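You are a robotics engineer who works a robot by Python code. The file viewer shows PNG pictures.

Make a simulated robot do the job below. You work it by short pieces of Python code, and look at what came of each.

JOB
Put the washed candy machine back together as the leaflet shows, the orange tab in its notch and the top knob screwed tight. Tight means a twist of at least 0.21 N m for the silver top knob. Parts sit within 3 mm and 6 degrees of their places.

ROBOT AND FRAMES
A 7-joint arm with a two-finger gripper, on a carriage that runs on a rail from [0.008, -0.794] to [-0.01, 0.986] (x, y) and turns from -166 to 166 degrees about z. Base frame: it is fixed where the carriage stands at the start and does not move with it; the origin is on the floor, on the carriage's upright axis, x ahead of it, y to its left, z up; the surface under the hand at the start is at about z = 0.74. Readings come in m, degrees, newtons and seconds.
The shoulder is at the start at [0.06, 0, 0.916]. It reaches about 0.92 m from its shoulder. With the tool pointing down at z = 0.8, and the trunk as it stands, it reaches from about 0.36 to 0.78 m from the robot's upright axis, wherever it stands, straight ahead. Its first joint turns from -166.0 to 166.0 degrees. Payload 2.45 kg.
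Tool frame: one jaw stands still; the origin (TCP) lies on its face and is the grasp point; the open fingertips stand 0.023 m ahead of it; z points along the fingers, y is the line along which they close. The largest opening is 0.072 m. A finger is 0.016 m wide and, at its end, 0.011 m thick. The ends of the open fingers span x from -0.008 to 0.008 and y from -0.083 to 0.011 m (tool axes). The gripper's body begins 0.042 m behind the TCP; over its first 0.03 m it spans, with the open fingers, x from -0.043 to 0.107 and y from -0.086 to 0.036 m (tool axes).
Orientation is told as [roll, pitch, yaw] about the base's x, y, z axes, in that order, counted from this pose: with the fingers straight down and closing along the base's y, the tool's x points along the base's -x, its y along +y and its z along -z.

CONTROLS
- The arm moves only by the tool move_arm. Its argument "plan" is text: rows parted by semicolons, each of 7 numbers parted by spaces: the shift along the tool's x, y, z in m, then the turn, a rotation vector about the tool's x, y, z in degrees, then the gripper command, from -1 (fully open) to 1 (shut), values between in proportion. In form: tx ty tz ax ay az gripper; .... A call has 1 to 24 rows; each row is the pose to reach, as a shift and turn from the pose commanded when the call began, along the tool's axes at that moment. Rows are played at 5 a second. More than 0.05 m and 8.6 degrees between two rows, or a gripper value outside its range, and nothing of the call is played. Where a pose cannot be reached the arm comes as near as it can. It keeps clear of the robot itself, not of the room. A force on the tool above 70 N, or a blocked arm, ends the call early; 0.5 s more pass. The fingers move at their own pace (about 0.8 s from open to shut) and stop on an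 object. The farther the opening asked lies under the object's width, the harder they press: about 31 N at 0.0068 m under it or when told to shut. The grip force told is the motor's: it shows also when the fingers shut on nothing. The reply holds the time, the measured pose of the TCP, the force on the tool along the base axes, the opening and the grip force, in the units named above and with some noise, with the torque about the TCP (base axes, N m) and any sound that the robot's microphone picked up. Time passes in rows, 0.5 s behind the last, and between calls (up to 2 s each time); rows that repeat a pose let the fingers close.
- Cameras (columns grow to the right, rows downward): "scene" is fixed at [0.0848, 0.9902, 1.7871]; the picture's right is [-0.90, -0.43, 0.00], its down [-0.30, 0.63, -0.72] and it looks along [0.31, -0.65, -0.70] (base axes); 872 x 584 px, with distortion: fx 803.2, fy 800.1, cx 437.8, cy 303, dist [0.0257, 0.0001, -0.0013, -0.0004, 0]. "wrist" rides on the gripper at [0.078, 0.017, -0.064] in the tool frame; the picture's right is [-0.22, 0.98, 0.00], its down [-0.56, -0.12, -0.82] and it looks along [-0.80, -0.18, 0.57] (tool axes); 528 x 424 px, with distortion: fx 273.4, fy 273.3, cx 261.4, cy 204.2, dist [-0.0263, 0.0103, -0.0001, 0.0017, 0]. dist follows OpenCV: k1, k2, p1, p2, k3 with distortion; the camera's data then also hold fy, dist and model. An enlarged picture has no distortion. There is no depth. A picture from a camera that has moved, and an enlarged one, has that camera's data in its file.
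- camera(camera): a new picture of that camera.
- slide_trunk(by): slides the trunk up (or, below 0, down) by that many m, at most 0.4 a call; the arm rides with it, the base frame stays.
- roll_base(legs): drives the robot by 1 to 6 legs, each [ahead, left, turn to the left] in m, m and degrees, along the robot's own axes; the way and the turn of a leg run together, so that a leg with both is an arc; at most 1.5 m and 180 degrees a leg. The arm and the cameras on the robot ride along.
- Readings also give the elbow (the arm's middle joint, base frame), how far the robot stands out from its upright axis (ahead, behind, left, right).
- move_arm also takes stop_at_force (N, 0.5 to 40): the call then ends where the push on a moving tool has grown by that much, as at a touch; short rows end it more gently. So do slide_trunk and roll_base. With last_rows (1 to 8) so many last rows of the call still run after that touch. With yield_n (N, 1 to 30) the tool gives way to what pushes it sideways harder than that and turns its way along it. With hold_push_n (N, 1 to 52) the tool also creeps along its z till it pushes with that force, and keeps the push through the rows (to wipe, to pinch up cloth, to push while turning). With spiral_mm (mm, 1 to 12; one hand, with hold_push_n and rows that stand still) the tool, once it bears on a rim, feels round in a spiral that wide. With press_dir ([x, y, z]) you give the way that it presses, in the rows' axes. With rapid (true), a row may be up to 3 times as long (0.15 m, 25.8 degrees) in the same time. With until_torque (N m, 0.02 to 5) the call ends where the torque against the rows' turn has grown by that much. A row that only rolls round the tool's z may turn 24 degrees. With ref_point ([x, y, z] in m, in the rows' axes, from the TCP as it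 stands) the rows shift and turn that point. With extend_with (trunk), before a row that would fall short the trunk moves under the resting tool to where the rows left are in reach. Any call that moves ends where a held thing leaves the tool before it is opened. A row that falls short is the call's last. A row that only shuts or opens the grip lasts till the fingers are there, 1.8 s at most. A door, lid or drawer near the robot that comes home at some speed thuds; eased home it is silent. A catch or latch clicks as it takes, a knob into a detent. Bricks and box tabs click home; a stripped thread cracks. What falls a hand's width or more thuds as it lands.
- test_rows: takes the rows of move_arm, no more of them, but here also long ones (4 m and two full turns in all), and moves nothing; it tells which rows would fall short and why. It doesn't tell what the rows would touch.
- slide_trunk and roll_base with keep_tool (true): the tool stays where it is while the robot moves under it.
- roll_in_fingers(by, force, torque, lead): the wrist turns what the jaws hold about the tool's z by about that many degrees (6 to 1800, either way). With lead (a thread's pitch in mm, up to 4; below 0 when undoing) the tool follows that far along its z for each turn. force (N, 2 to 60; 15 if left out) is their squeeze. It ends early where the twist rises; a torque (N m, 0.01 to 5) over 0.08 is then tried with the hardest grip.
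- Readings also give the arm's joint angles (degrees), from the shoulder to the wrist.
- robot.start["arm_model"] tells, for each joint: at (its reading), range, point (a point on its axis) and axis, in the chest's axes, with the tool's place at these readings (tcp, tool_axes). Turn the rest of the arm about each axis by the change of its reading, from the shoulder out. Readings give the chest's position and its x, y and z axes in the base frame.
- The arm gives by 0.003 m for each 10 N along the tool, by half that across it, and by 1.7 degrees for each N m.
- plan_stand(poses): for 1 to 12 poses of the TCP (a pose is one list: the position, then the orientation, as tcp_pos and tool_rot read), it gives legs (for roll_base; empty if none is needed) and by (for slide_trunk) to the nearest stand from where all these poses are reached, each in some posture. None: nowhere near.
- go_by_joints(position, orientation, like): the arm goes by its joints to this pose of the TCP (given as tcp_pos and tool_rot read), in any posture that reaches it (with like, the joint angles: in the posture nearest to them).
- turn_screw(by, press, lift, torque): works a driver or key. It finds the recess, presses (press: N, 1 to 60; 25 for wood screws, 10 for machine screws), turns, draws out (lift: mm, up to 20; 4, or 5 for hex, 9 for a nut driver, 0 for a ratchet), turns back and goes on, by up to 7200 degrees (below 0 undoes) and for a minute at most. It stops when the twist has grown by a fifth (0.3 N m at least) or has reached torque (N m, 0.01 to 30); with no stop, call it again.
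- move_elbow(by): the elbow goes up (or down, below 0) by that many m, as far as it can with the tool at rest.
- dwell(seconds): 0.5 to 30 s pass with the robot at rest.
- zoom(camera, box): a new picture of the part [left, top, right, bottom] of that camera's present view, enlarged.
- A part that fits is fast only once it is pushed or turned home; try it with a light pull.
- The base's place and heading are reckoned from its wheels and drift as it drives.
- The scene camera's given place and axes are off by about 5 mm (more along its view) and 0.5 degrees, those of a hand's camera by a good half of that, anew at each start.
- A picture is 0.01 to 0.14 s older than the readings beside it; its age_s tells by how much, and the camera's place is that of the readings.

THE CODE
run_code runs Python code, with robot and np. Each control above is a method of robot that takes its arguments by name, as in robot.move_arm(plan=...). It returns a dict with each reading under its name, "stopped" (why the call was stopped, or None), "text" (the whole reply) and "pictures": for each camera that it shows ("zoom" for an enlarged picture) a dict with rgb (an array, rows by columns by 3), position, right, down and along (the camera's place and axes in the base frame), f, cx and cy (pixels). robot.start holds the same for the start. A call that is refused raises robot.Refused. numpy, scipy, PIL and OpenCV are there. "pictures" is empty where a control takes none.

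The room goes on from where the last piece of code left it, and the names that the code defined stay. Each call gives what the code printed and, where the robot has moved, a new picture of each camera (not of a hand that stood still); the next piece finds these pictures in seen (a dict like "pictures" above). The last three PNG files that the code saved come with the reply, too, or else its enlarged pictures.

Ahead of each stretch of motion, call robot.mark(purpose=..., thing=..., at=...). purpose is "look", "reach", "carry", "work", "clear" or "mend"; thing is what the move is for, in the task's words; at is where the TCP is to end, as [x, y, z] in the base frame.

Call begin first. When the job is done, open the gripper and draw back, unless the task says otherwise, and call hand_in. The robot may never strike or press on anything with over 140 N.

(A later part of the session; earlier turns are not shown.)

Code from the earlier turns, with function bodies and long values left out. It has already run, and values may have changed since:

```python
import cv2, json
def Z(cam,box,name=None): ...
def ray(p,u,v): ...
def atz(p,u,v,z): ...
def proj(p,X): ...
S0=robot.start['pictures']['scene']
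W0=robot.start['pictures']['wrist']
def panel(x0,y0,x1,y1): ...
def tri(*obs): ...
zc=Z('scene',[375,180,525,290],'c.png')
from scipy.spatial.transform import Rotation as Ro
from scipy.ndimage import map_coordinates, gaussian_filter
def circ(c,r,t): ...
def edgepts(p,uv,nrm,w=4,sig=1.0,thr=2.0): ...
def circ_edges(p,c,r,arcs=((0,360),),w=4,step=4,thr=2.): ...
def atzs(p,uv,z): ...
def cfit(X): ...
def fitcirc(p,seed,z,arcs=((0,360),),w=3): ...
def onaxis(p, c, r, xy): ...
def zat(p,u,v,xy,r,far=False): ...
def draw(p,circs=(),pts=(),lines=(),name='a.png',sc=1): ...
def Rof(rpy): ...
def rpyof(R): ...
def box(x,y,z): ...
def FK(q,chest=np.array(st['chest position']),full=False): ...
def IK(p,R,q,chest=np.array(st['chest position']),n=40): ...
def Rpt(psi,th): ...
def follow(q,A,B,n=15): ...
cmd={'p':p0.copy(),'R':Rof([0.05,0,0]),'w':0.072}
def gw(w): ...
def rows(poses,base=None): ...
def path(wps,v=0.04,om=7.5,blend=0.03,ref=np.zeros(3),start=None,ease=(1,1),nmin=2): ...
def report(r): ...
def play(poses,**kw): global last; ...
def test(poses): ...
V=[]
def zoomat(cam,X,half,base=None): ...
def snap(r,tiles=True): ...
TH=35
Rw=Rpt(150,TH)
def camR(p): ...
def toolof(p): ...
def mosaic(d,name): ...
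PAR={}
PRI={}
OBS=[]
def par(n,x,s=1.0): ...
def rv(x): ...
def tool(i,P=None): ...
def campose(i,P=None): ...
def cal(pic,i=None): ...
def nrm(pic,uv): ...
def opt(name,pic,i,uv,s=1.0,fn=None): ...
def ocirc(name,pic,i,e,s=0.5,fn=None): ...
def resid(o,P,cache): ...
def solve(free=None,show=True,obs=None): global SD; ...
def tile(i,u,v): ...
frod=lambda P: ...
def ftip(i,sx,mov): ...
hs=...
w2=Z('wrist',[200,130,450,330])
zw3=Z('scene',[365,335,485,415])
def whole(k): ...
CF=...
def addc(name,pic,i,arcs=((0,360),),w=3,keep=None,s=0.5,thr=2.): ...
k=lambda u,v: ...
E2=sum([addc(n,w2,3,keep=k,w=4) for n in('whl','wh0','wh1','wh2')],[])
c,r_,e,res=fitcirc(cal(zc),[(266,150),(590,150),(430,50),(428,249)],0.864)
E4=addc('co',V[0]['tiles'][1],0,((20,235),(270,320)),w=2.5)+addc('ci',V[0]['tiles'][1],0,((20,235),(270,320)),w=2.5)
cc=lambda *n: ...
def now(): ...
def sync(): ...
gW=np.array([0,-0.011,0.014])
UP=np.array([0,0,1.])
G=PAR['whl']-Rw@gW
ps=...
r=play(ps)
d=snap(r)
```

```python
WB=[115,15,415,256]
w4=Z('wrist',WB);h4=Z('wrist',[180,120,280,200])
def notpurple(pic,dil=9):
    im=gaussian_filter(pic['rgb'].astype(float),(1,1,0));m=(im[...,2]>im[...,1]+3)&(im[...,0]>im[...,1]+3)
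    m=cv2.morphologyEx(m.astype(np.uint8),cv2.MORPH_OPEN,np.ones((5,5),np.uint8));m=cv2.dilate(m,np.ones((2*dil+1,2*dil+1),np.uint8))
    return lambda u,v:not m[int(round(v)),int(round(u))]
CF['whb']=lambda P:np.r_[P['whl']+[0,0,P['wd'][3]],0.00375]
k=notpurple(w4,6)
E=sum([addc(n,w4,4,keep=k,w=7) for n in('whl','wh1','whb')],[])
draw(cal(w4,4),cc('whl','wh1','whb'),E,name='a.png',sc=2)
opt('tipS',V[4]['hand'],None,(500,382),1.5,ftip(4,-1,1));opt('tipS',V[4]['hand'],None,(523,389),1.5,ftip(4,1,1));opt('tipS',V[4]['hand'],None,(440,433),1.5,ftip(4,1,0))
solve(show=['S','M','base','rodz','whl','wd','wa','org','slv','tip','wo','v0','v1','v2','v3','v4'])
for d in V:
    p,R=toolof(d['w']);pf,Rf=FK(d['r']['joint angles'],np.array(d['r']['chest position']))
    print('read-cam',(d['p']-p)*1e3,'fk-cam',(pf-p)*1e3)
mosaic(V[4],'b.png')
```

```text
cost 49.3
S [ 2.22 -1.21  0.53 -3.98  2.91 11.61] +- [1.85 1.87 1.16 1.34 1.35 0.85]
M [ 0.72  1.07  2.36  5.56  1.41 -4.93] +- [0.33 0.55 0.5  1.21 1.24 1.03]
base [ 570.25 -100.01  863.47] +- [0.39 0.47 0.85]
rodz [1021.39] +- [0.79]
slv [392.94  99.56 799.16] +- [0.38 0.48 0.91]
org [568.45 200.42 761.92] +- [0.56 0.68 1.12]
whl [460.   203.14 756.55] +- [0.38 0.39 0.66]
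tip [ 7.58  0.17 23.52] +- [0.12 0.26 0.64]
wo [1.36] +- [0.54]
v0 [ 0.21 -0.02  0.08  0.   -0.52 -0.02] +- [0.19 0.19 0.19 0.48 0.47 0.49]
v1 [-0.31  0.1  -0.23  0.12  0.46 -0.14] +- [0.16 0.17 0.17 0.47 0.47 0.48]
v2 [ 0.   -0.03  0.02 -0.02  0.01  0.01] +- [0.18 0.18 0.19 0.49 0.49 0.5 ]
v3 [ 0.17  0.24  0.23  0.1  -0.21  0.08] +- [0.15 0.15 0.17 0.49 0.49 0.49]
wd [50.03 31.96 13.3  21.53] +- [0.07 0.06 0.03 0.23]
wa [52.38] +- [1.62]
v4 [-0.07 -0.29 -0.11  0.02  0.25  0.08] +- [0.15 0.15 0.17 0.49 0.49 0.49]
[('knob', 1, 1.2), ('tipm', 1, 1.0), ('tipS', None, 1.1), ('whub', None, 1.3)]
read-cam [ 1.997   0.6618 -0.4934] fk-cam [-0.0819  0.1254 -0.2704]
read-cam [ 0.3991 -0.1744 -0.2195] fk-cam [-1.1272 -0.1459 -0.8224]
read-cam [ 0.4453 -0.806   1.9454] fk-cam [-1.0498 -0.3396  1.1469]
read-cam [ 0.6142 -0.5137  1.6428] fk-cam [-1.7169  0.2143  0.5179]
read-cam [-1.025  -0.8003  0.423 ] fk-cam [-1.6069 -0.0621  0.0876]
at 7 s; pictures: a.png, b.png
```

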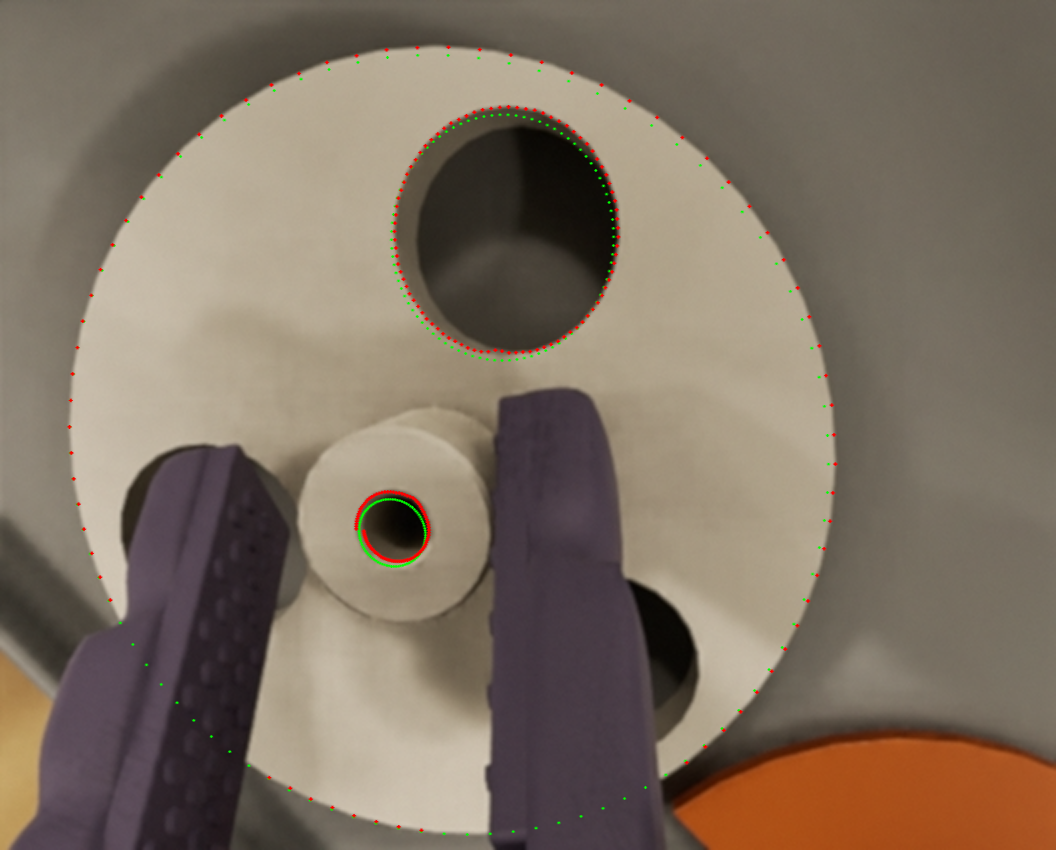

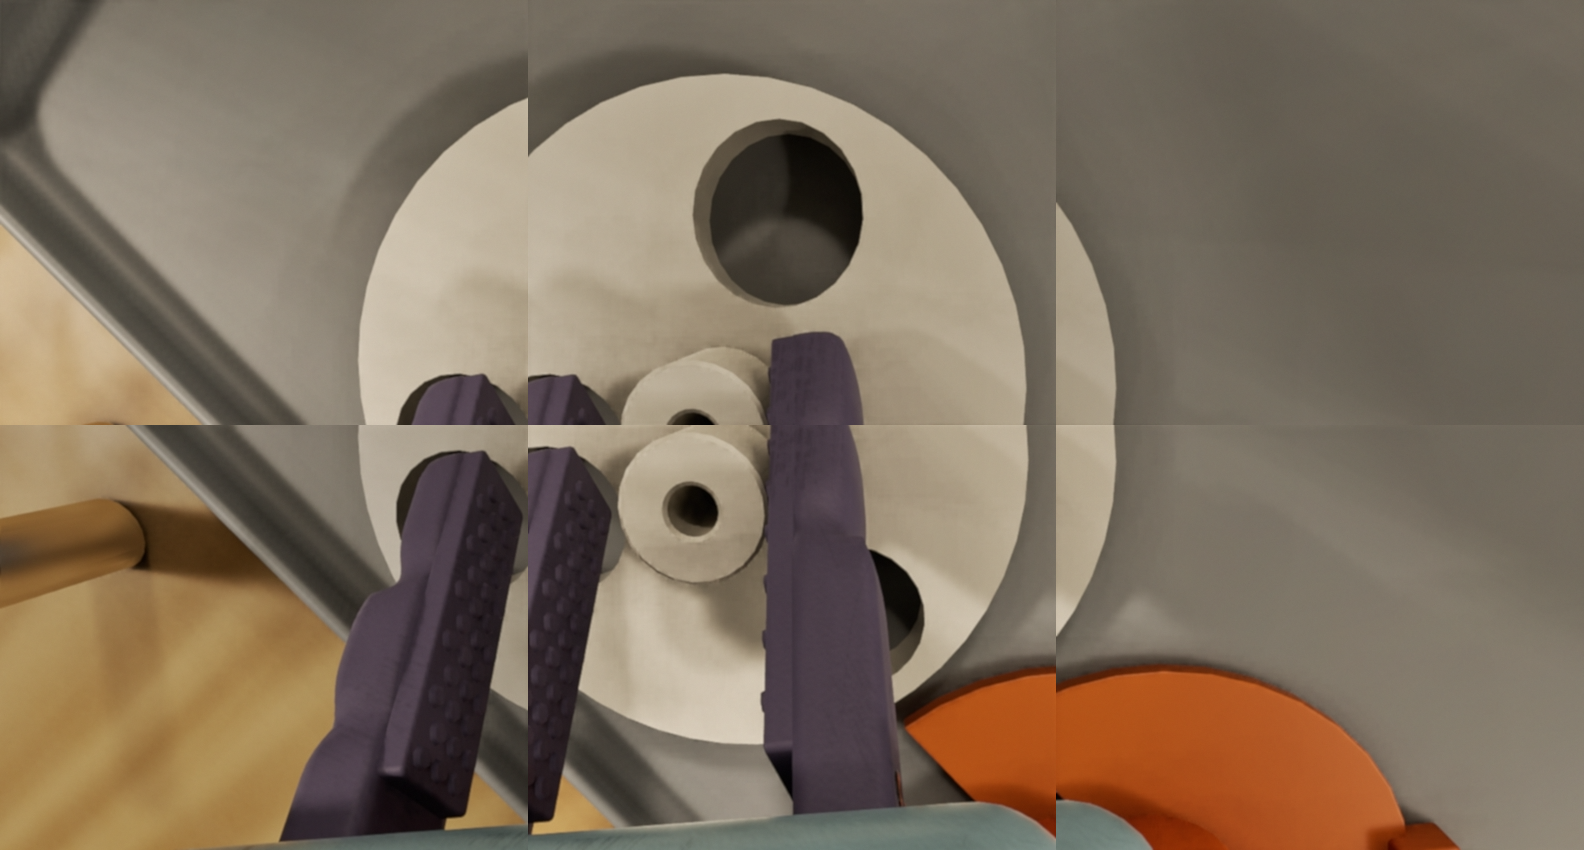

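```python
print('dresser corner',tri((cal(S0),365,66),(cal(W0,0),212,275)),'bag corner',tri((cal(S0),441,62),(cal(W0,0),152,262)))
na=[]
for q in [(531,72),(524,78),(560,93),(550,97)]:
    X=atz(cal(zc),*q,PAR['base'][2])-PAR['base'];na.append(np.degrees(np.arctan2(X[1],X[0])))
print(na);NOTCH=np.mean(na)
psiW=150+(NOTCH+180)-(np.degrees(PAR['wa'][0])+120);print(psiW)
Rp=Rpt(psiW,TH)
cW=cmd['R'].T@(PAR['whl']-cmd['p']);print(cW)
tgt=np.r_[PAR['base'][:2],PAR['rodz'][0]+0.012+0.012]
via=(tgt+[-0.068,0.03,0]-Rp@cW,Rp,0.0)
gp=cmd['p']+cmd['R'][:,1]*(cW[1]+0.011)
ps=path([(gp+UP*0.06,Rw,0.0),via],start=(gp,cmd['R'],0.0))
test(ps+[(tgt-Rp@cW,Rp,0),(tgt-Rp@cW-UP*0.195,Rp,0)])
r=play([(gp,cmd['R'],0.024),(gp,cmd['R'],0.0)])
w5=Z('wrist',WB);draw(cal(w5,4),cc('whl','wh1','whb'),name='a.png',sc=2)
if 0.017<r['width']<0.024:
    robot.mark(purpose='carry',thing='white wheel',at=list(tgt-Rp@cW-UP*0.194))
    r=play(ps);sync();d=snap(r);w5=Z('wrist',WB);draw(cal(w5,4),cc('whl','wh1','whb'),name='b.png',sc=2)
    t5=zoomat('wrist',frod(PAR),60);draw(cal(t5,5),[(frod(PAR),0.002)]+cc('co','ci'),name='c.png',sc=2)
```

```text
dresser corner (array([ 0.8423, -0.296 ,  0.9958]), [0.0005, 0.0005]) bag corner (array([ 0.6861, -0.3216,  1.0297]), [0.0038, 0.0038])
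[np.float64(-106.1172237436688), np.float64(-106.49553116543197), np.float64(-122.31147309881858), np.float64(-122.27655952816298)]
92.69859893048236
[-0.0079 -0.0123  0.0263]
every row is in reach
t 7.5 stop None | tcp [0.4709, 0.2095, 0.7829] [0.0, 35.0, -30.2] | F [-0.1, 0.1, 0.1] T [-0.01, 0.0, -0.05] | w 0.0205 30.8 | q [-7.9, 45.4, 13.6, 101.2, 0.0, 69.8, 17.0]
    {"joints allow a turn about the tool's z of": [250.0, -240.0]}
    meas-cmd mm [-2.08  1.21  0.32] deg [-0.09 -0.04 -0.07]
t 10.5 stop None | tcp [0.5158, -0.0765, 1.0739] [-0.5, 35.0, -87.4] | F [-0.5, -0.2, -1.0] T [-0.02, -0.02, -0.02] | w 0.0205 31.1 | q [20.0, 20.0, -1.9, 87.7, -2.8, 108.2, 25.4]
    {"joints allow a turn about the tool's z of": [210.0, -260.0]}
    meas-cmd mm [0.88 1.52 2.48] deg [-0.02  0.41  0.19]
sync mm [0.15 0.35 1.95] deg [-0.09  0.33  0.08]
view 5 cam in tool [ 0.0769  0.0165 -0.0644] in cmd [ 0.0781  0.0174 -0.0643]
at 11 s; pictures: scene, wrist, a.png, b.png, c.png
```

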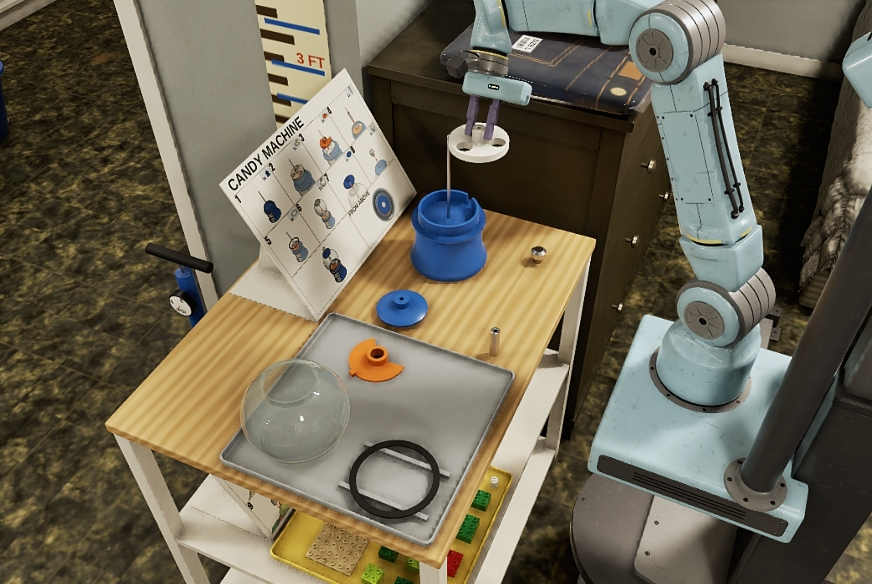

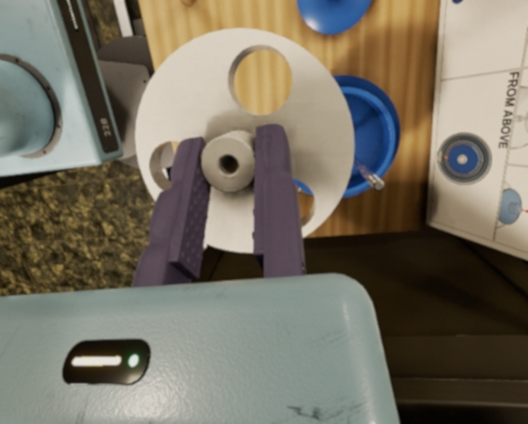

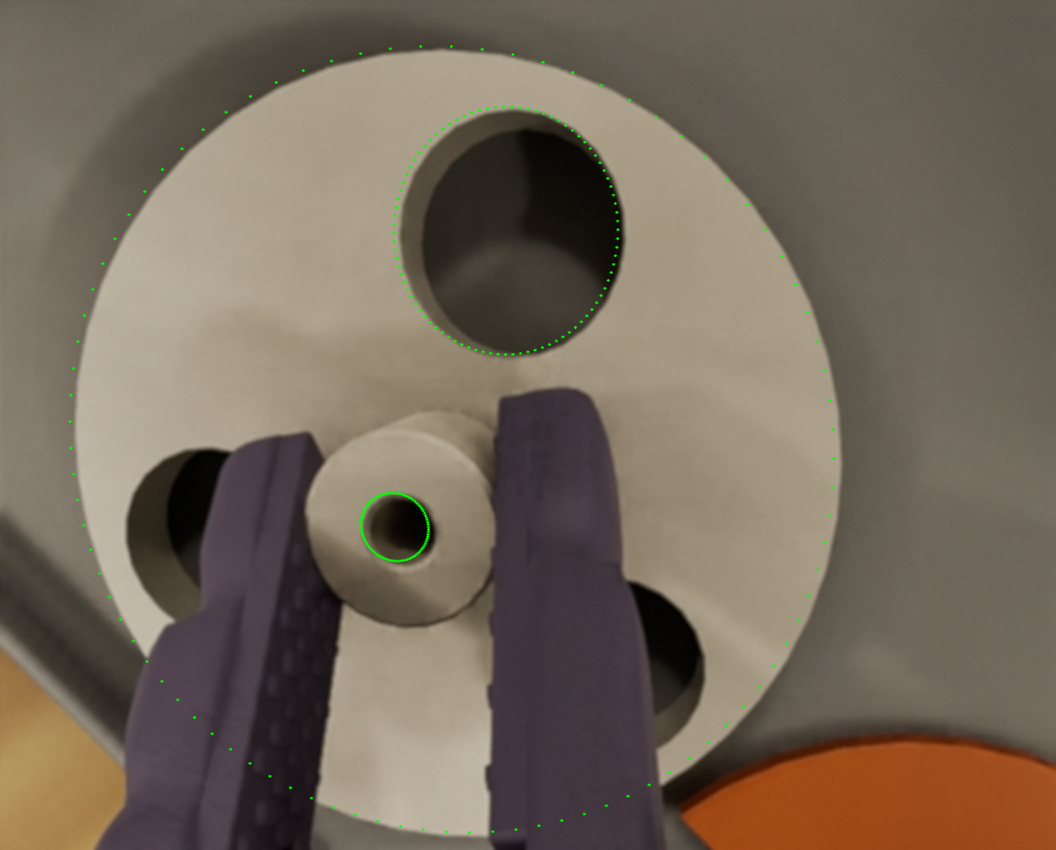

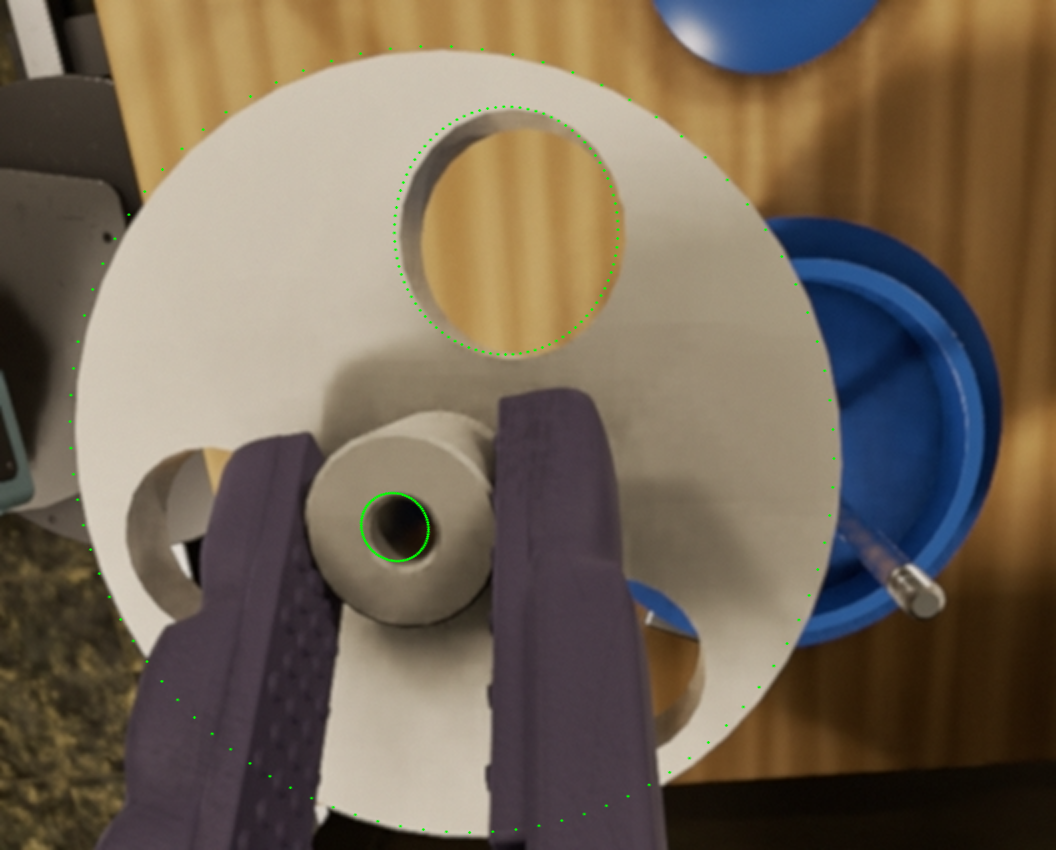

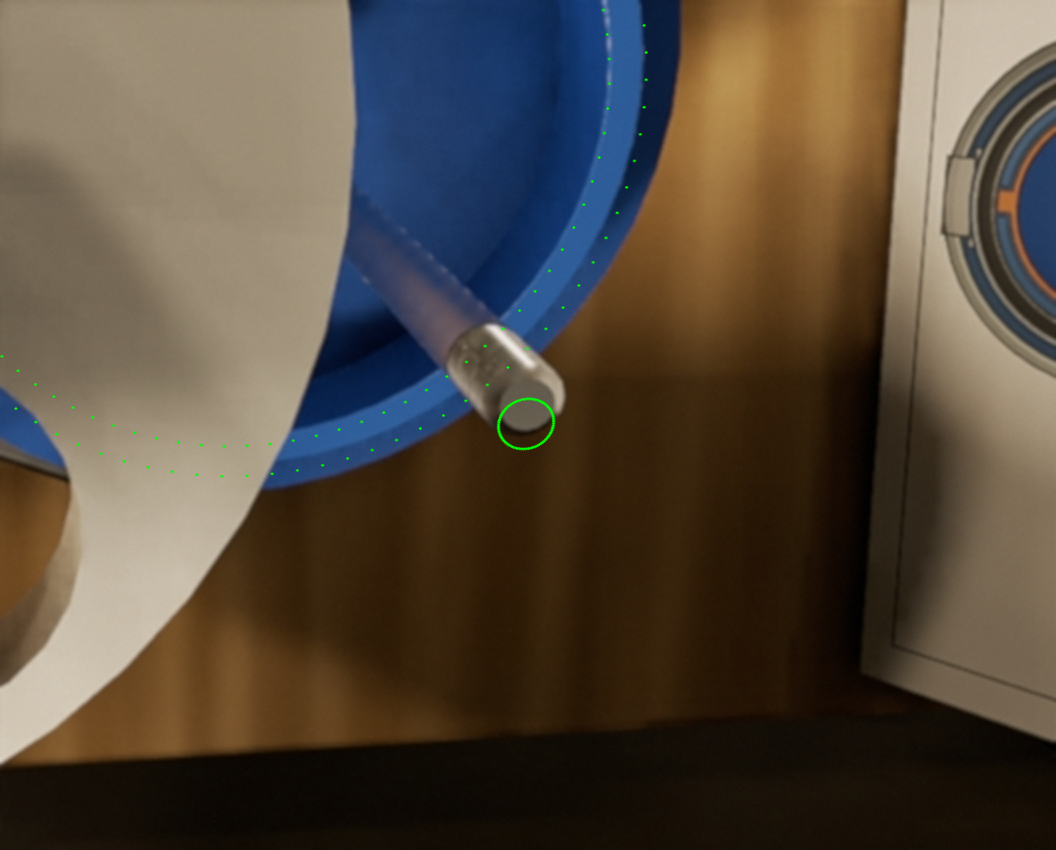

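```python
tool(5)
for k_ in PRI:
    if k_[0]=='v':PRI[k_]=(PRI[k_][0],np.array([4e-4]*3+[8e-4]*3))
def tool(i,P=None):
    if 'v%d'%i not in PAR: par('v%d'%i,np.zeros(6),[4e-4]*3+[8e-4]*3)
    P=P or PAR
    if 'T' not in V[i]: V[i]['T']=toolof(V[i]['w'])
    p,R=V[i]['T'];x=P['v%d'%i];return p+x[:3],rv(x[3:])@R
def held(n,i,dz=0.,r=None):
    def f(P):
        p,R=tool(i,P);X=p+R@P[n][:3]+UP*(dz(P) if callable(dz) else dz)
        return X if r is None else np.r_[X,r(P) if callable(r) else r]
    return f
par('hw',cW+[0,0.0008,0])
opt('rodtop',t5,5,(525/2-.25,405/2-.25),1,frod)
CF['hw5']=held('hw',5,0,lambda P:P['wd'][0]);CF['hb5']=held('hw',5,lambda P:P['wd'][3],0.00375)
k=notpurple(w5,6)
E=addc('hw5',w5,5,keep=k,w=5)+addc('hb5',w5,5,w=4)
solve(free=['base','rodz','v5','hw'],show=False)
s5=zoomat('scene',[0.52,-0.075,1.045],36)
E2=addc('co',w5,5,((-80,80),),w=3)+addc('ci',w5,5,((-80,80),),w=3)
draw(cal(w5,5),cc('hw5','hb5','co','ci'),E+E2,name='a.png',sc=2)
draw(cal(s5),cc('hw5','hb5')+[(frod(PAR),0.002)],name='b.png',sc=1.5);
```

```text
cost 66.8
at 11 s; pictures: a.png, b.png
```

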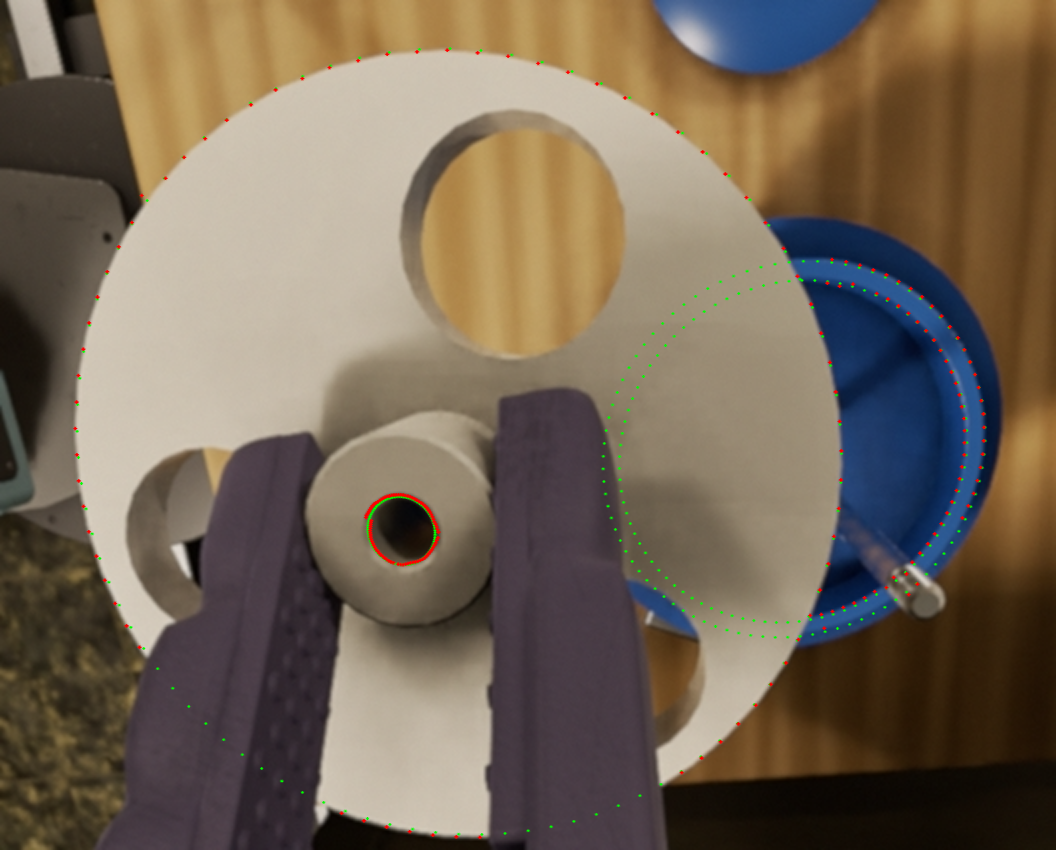

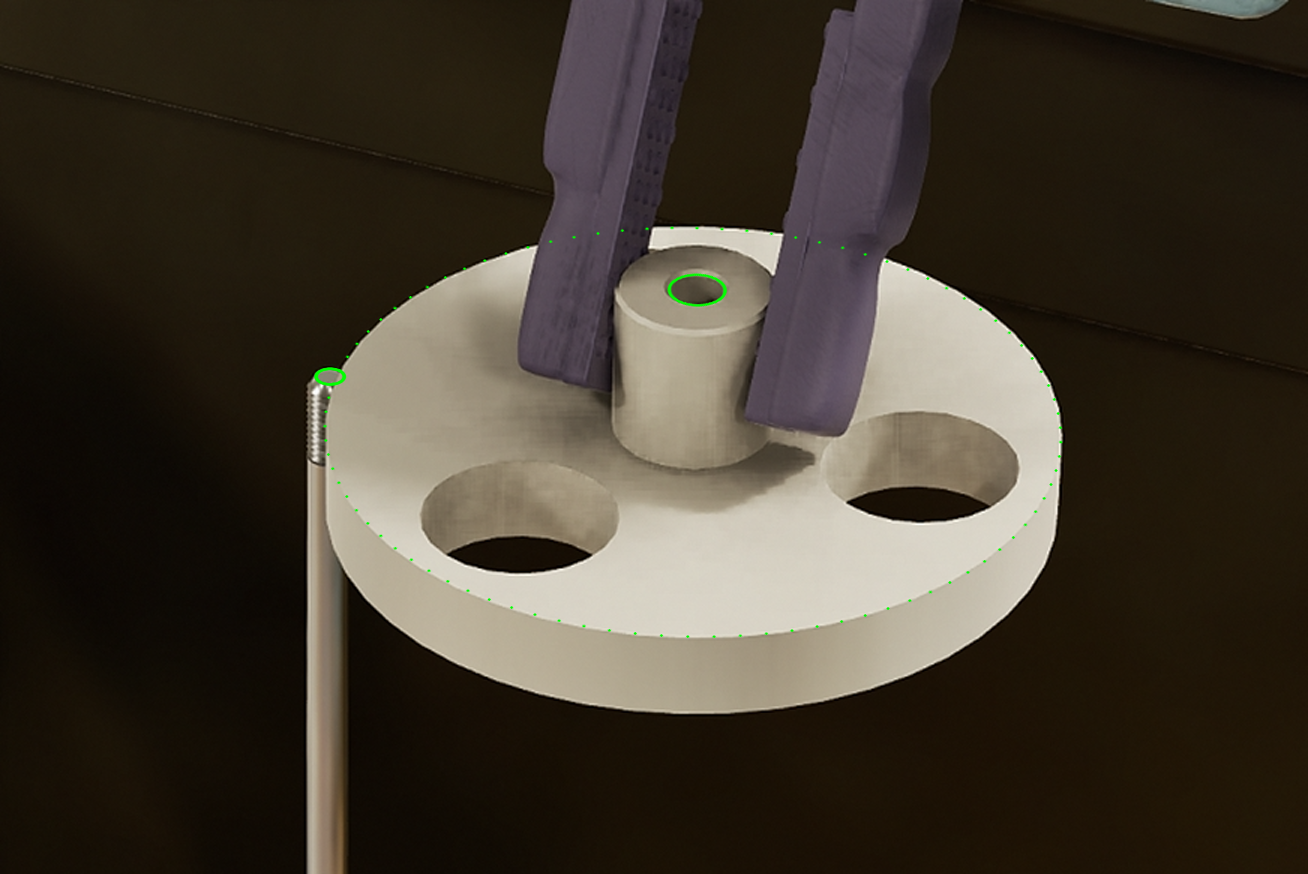

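```python
par('hr',[0.004],0.0003)
CF['hb5']=held('hw',5,lambda P:P['wd'][3],lambda P:P['hr'][0]);CF['whb']=lambda P:np.r_[P['whl']+[0,0,P['wd'][3]],P['hr']]
for o in OBS:
    if o['n'] in('hb5','whb'):o['fn']=CF[o['n']]
addc('hw5',s5,None,keep=notpurple(s5,5),w=3)
opt('hub5',s5,None,(696/1.5-.17,286.5/1.5-.17),1.,held('hw',5,lambda P:P['wd'][3]))
solve(show=['S','M','base','rodz','hw','wd','org','slv','v0','v1','v3','v4','v5'])
def resync(i):
    p,R=tool(i);cmd.update(p=p,R=R)
resync(5)
upW=tool(4)[1].T@UP
def level(R,up):
    a=R@up;ax=np.cross(a,UP);return rv(ax)@R
Rp=level(Rpt(psiW,TH),upW)
tgt=np.r_[PAR['base'][:2],PAR['rodz'][0]+0.012+0.004]
P1=tgt-Rp@PAR['hw']
r=play(path([(P1+UP*0.006,Rp,0),(P1,Rp,0)],v=0.022,blend=0.006));sync();d=snap(r)
print('hole-rod mm',(cmd['p']+cmd['R']@PAR['hw']-tgt)*1e3)
s6=zoomat('scene',tgt-UP*0.01,36);tool(6)
CF['hw6']=held('hw',6,0,lambda P:P['wd'][0])
draw(cal(s6),cc('hw6'),lines=[[frod(PAR)+UP*0.05,frod(PAR)-UP*0.1]],name='a.png',sc=1.5)
w6=Z('wrist',WB);draw(cal(w6,6),cc('hw6','co','ci'),name='b.png',sc=2);
```

```text
cost 84.3
S [ 3.51 -2.73  0.88 -4.72  1.65 12.39] +- [1.63 1.51 1.3  1.05 1.18 0.87]
M [ 0.72  1.73  1.81  5.69  3.01 -4.79] +- [0.29 0.5  0.49 0.98 1.08 1.2 ]
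base [570.36 -99.19 864.44] +- [0.37 0.4  0.71]
rodz [1022.37] +- [0.71]
slv [393.25 100.06 800.16] +- [0.36 0.46 0.88]
org [568.64 200.96 763.27] +- [0.57 0.69 1.06]
v0 [ 0.46  0.19 -0.05 -0.04 -0.82 -0.01] +- [0.33 0.33 0.33 0.72 0.72 0.77]
v1 [-0.35  0.29 -0.35  0.06  0.37 -0.26] +- [0.26 0.28 0.29 0.73 0.72 0.73]
v3 [ 0.05  0.25  0.39  0.04 -0.13  0.08] +- [0.25 0.27 0.28 0.78 0.77 0.76]
wd [50.05 31.98 13.31 21.32] +- [0.06 0.06 0.03 0.17]
v4 [-0.01 -0.25 -0.21 -0.15  0.74  0.17] +- [0.24 0.26 0.3  0.77 0.76 0.77]
v5 [-0.16 -0.43  0.17  0.12 -0.63  0.04] +- [0.31 0.33 0.32 0.73 0.7  0.79]
hw [ -8.1  -11.04  25.05] +- [0.28 0.27 0.63]
[('rodtop', None, 1.1), ('knob', 1, 1.1), ('tipm', 1, 1.2), ('tipS', None, 1.4), ('tipS', None, 1.3), ('tipS', None, 1.0), ('whub', None, 1.3), ('hub5', None, 2.0)]
t 12.1 stop None | tcp [0.5812, -0.1064, 1.0627] [0.2, 35.0, -87.1] | F [0.5, 0.1, -1.1] T [0.0, -0.02, -0.02] | w 0.0205 31.0 | q [21.0, 31.0, -1.3, 71.5, -5.6, 114.3, 24.5]
    {"joints allow a turn about the tool's z of": [200.0, -240.0]}
    meas-cmd mm [-0.54  0.05 -0.82] deg [-0.11 -0.14  0.09]
sync mm [ 0.34 -0.5  -1.33] deg [-0.13 -0.17  0.13]
view 6 cam in tool [ 0.0774  0.0182 -0.0642] in cmd [ 0.0781  0.0174 -0.0643]
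hole-rod mm [ 0.3974 -0.5888 -1.3828]
at 12 s; pictures: scene, wrist, a.png, b.png
```

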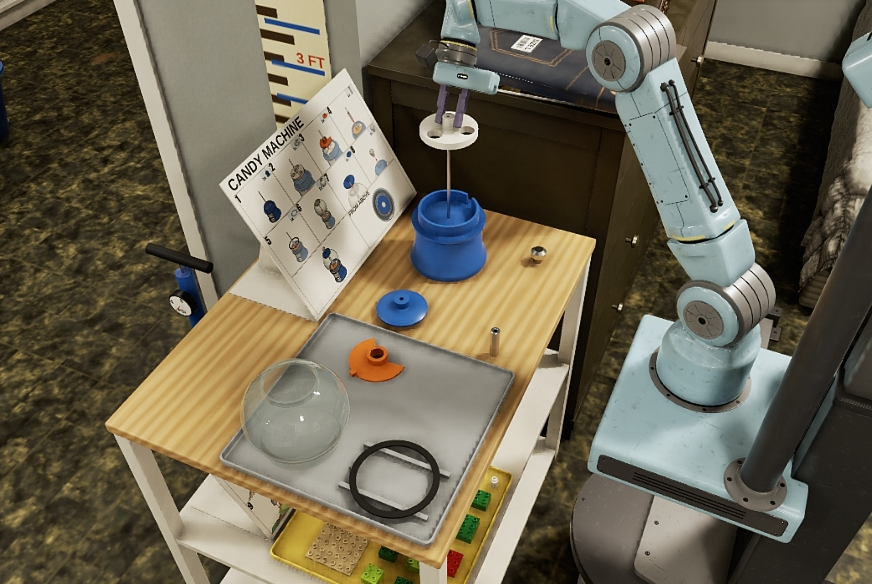

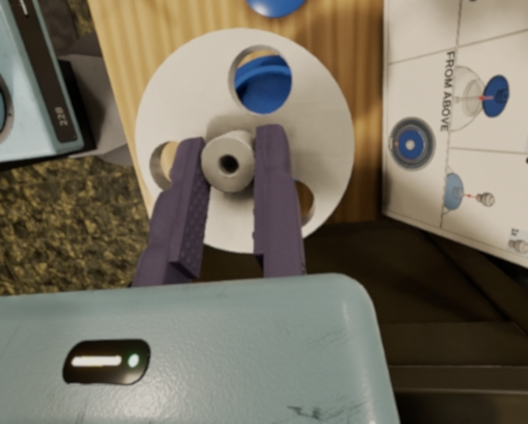

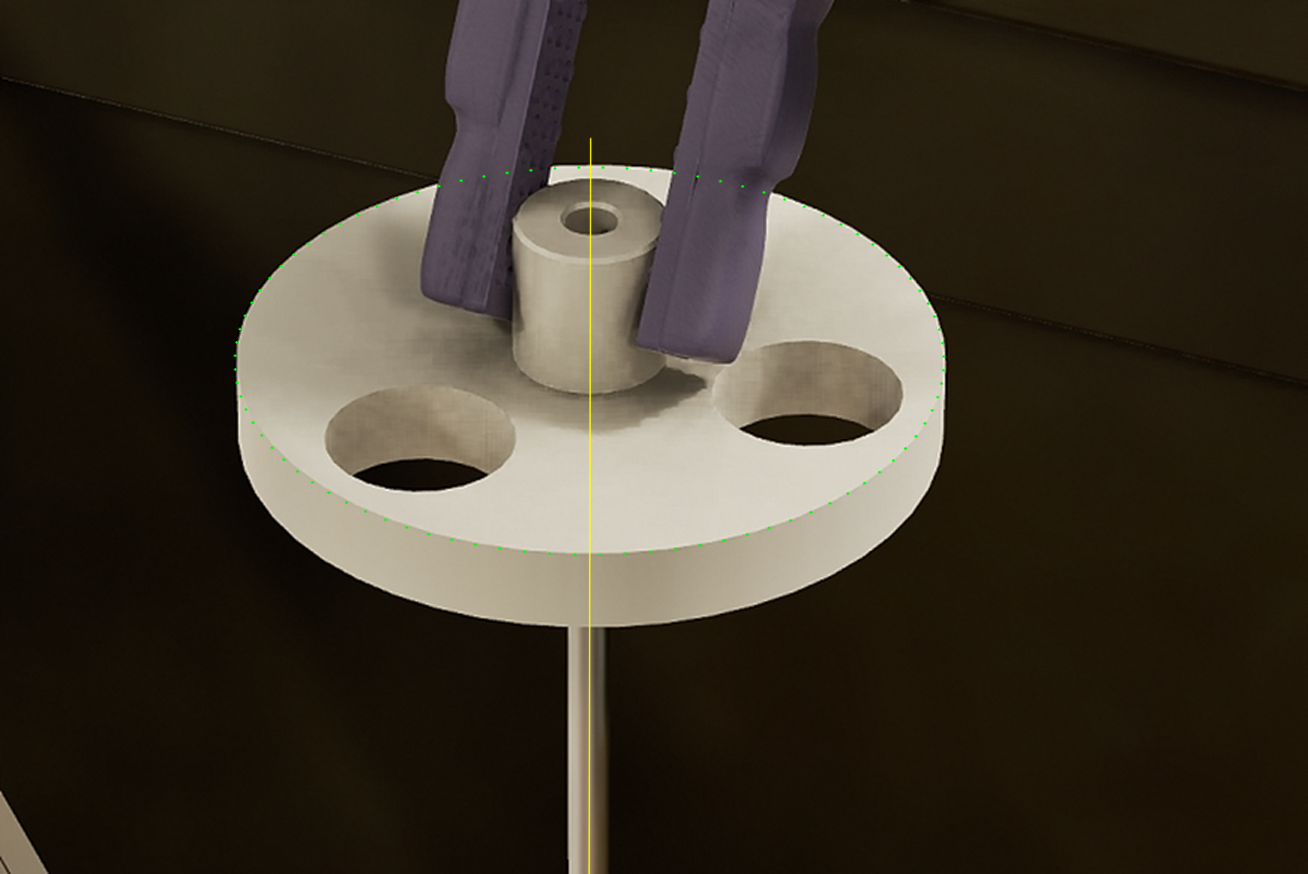

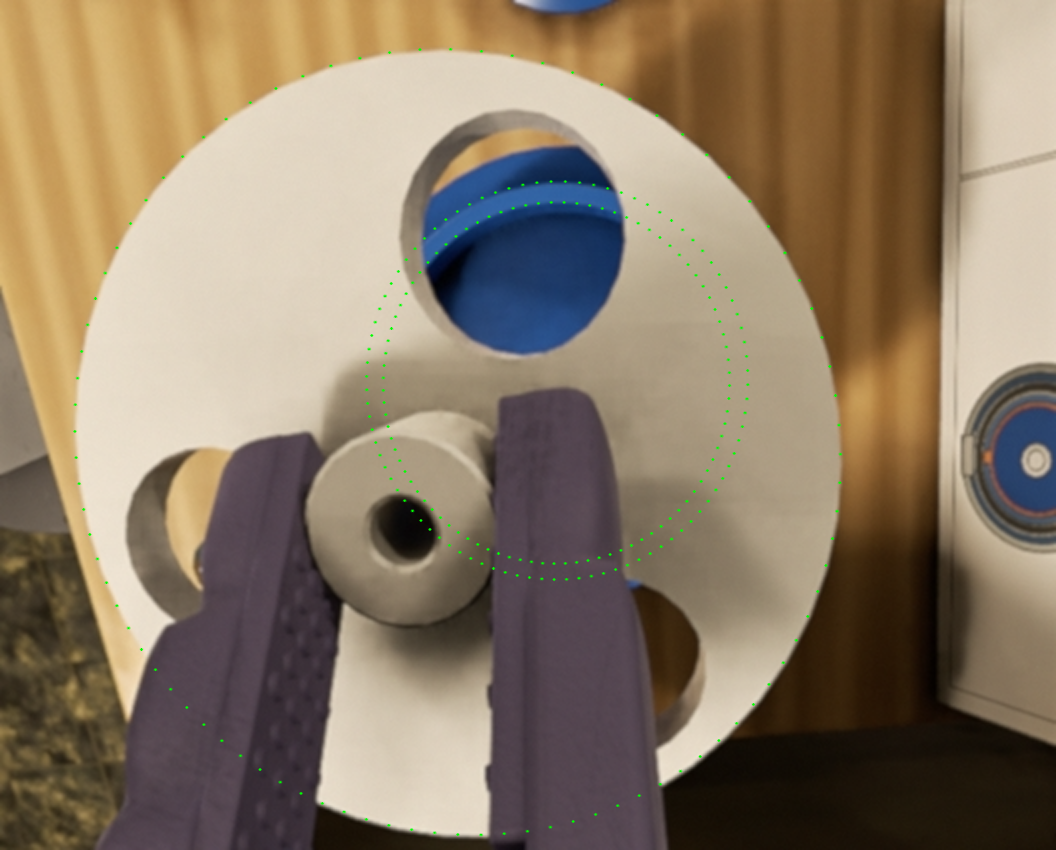

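```python
P1=cmd['p']+[0.0,0.0005,0]
ps=[(P1-UP*z,cmd['R'],0) for z in (0.001,0.003,0.006,0.01,0.015,0.02,0.025,0.03,0.035,0.04,0.045)]
r=play(ps,stop_at_force=4);sync();d=snap(r,False)
print('hole-rod mm',(cmd['p']+cmd['R']@PAR['hw']-tgt)*1e3)
s7=zoomat('scene',tgt-UP*0.02,60);draw(cal(s7),lines=[[frod(PAR),frod(PAR)-UP*0.15]],name='a.png');
```

```text
t 14.8 stop None | tcp [0.5813, -0.1055, 1.0174] [0.2, 35.1, -87.0] | F [0.6, 1.2, -0.2] T [0.01, -0.01, -0.04] | w 0.0205 31.3 | q [21.6, 32.1, -0.1, 77.8, -1.4, 105.0, 25.7]
    {"joints allow a turn about the tool's z of": [210.0, -250.0]}
    meas-cmd mm [-0.78  0.95  0.21] deg [0.13 0.03 0.05]
sync mm [-0.03  1.   -0.2 ] deg [-0.    0.01 -0.04]
view 7 cam in tool [ 0.078   0.0182 -0.0638] in cmd [ 0.0781  0.0174 -0.0643]
hole-rod mm [  0.3651   0.9216 -46.5775]
at 15 s; pictures: scene, wrist, a.png
```

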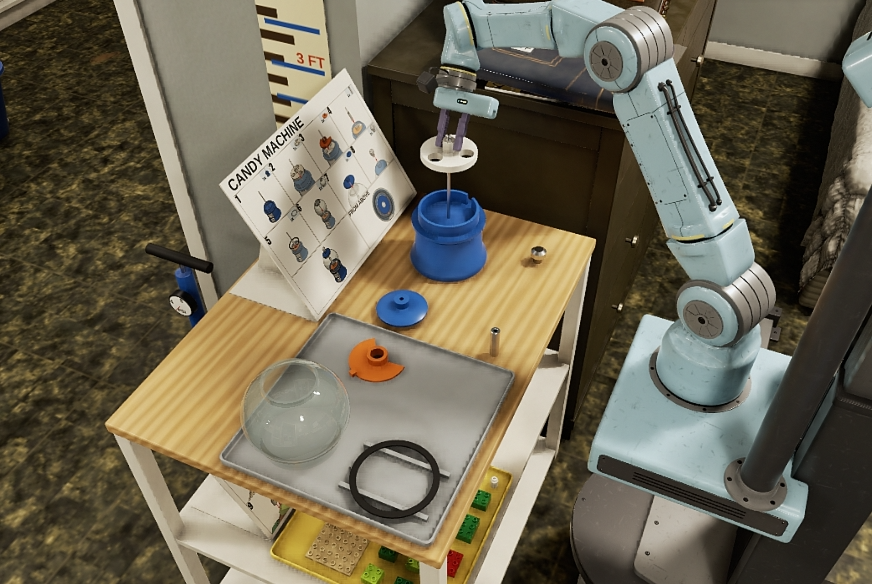

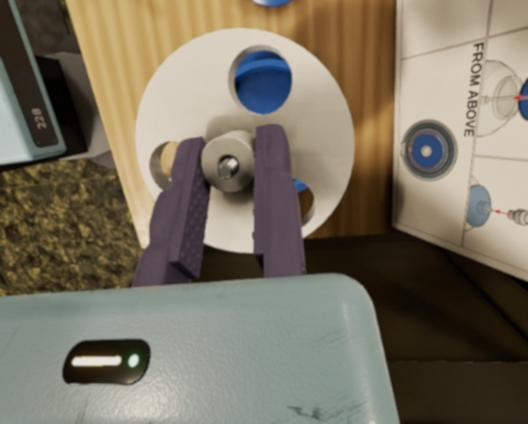

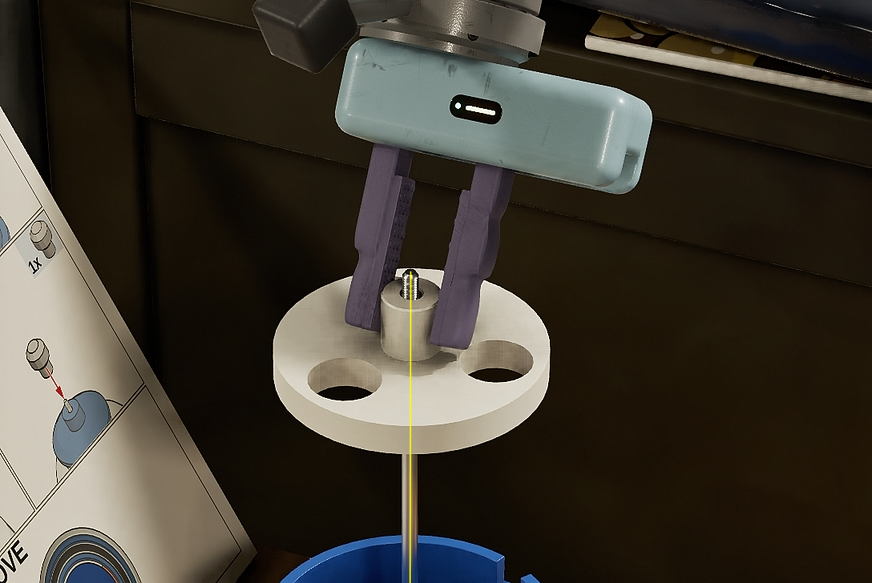

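```python
h7=Z('wrist',[180,120,280,200]);tool(7)
draw(cal(h7,7),[(frod(PAR),0.002),(held('hw',7,0.0215)(PAR),0.004)],name='b.png',sc=1.5)
FLOOR=PAR['base'][2]-0.024
Pb=np.r_[PAR['base'][:2]+[0.0005,0.0003],FLOOR+0.012]-cmd['R']@PAR['hw']
z0=cmd['p'][2]-Pb[2]
ps=[(Pb+UP*z,cmd['R'],0) for z in list(np.linspace(z0,0.006,15)[1:])+[0.003,0.001,0,-0.001,-0.002,-0.003]]
r=play(ps,stop_at_force=5);sync();d=snap(r)
print('rel mm',(cmd['p']-Pb)*1e3)
s8=zoomat('scene',[.57,-.1,.93],90);draw(cal(s8),cc('co','ci'),lines=[[frod(PAR),frod(PAR)-UP*0.15]],name='a.png');
```

```text
t 22.2 stop stopped in row 20: the force on the tool changed by as much as was asked; the commanded pose now lies on the row's line, as far along as the tool got | tcp [0.5813, -0.1063, 0.8773] [0.1, 35.2, -87.3] | F [0.6, -0.9, 0.3] T [0.02, 0.07, 0.03] | w 0.0205 31.0 | q [20.9, 40.3, -1.4, 88.9, 10.1, 84.2, 23.4]
    {"joints allow a turn about the tool's z of": [220.0, -250.0], 'stopped in row 20': "the force on the tool changed by as much as was asked; the commanded pose now lies on the row's line, as far along as the tool got"}
time: 22.2
tcp_pos: [0.5813, -0.1063, 0.8773]
tool_rot: [0.1, 35.2, -87.3]
wrist_force: [0.6, -0.9, 0.3]
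wrist_torque: [0.02, 0.07, 0.03]
width: 0.0205
gripper_force: 31.0
joint angles: [20.9, 40.3, -1.4, 88.9, 10.1, 84.2, 23.4]
elbow: [0.3296, -0.1047, 1.2024]
joints allow a turn about the tool's z of: [220.0, -250.0]
trunk travel left (down, up): [-0.4, 0.19]
robot x, y, heading: [0.0003, 0.0017, -0.1]
stands out: [0.65, 0.228, 1.198, 1.005]
chest position: [-0.001, -0.0003, 0.9161]
chest axes: [[1.0, 0.0, 0.0], [0.0, 1.0, 0.0], [0.0, 0.0, 1.0]]
stopped in row 20: the force on the tool changed by as much as was asked; the commanded pose now lies on the row's line, as far along as the tool got
sync mm [-0.06  0.57  0.48] deg [-0.11  0.06  0.11]
view 8 cam in tool [ 0.079   0.0174 -0.0642] in cmd [ 0.0781  0.0174 -0.0643]
rel mm [-0.9396  0.3369  0.1319]
at 22 s; pictures: scene, wrist, b.png, a.png
```

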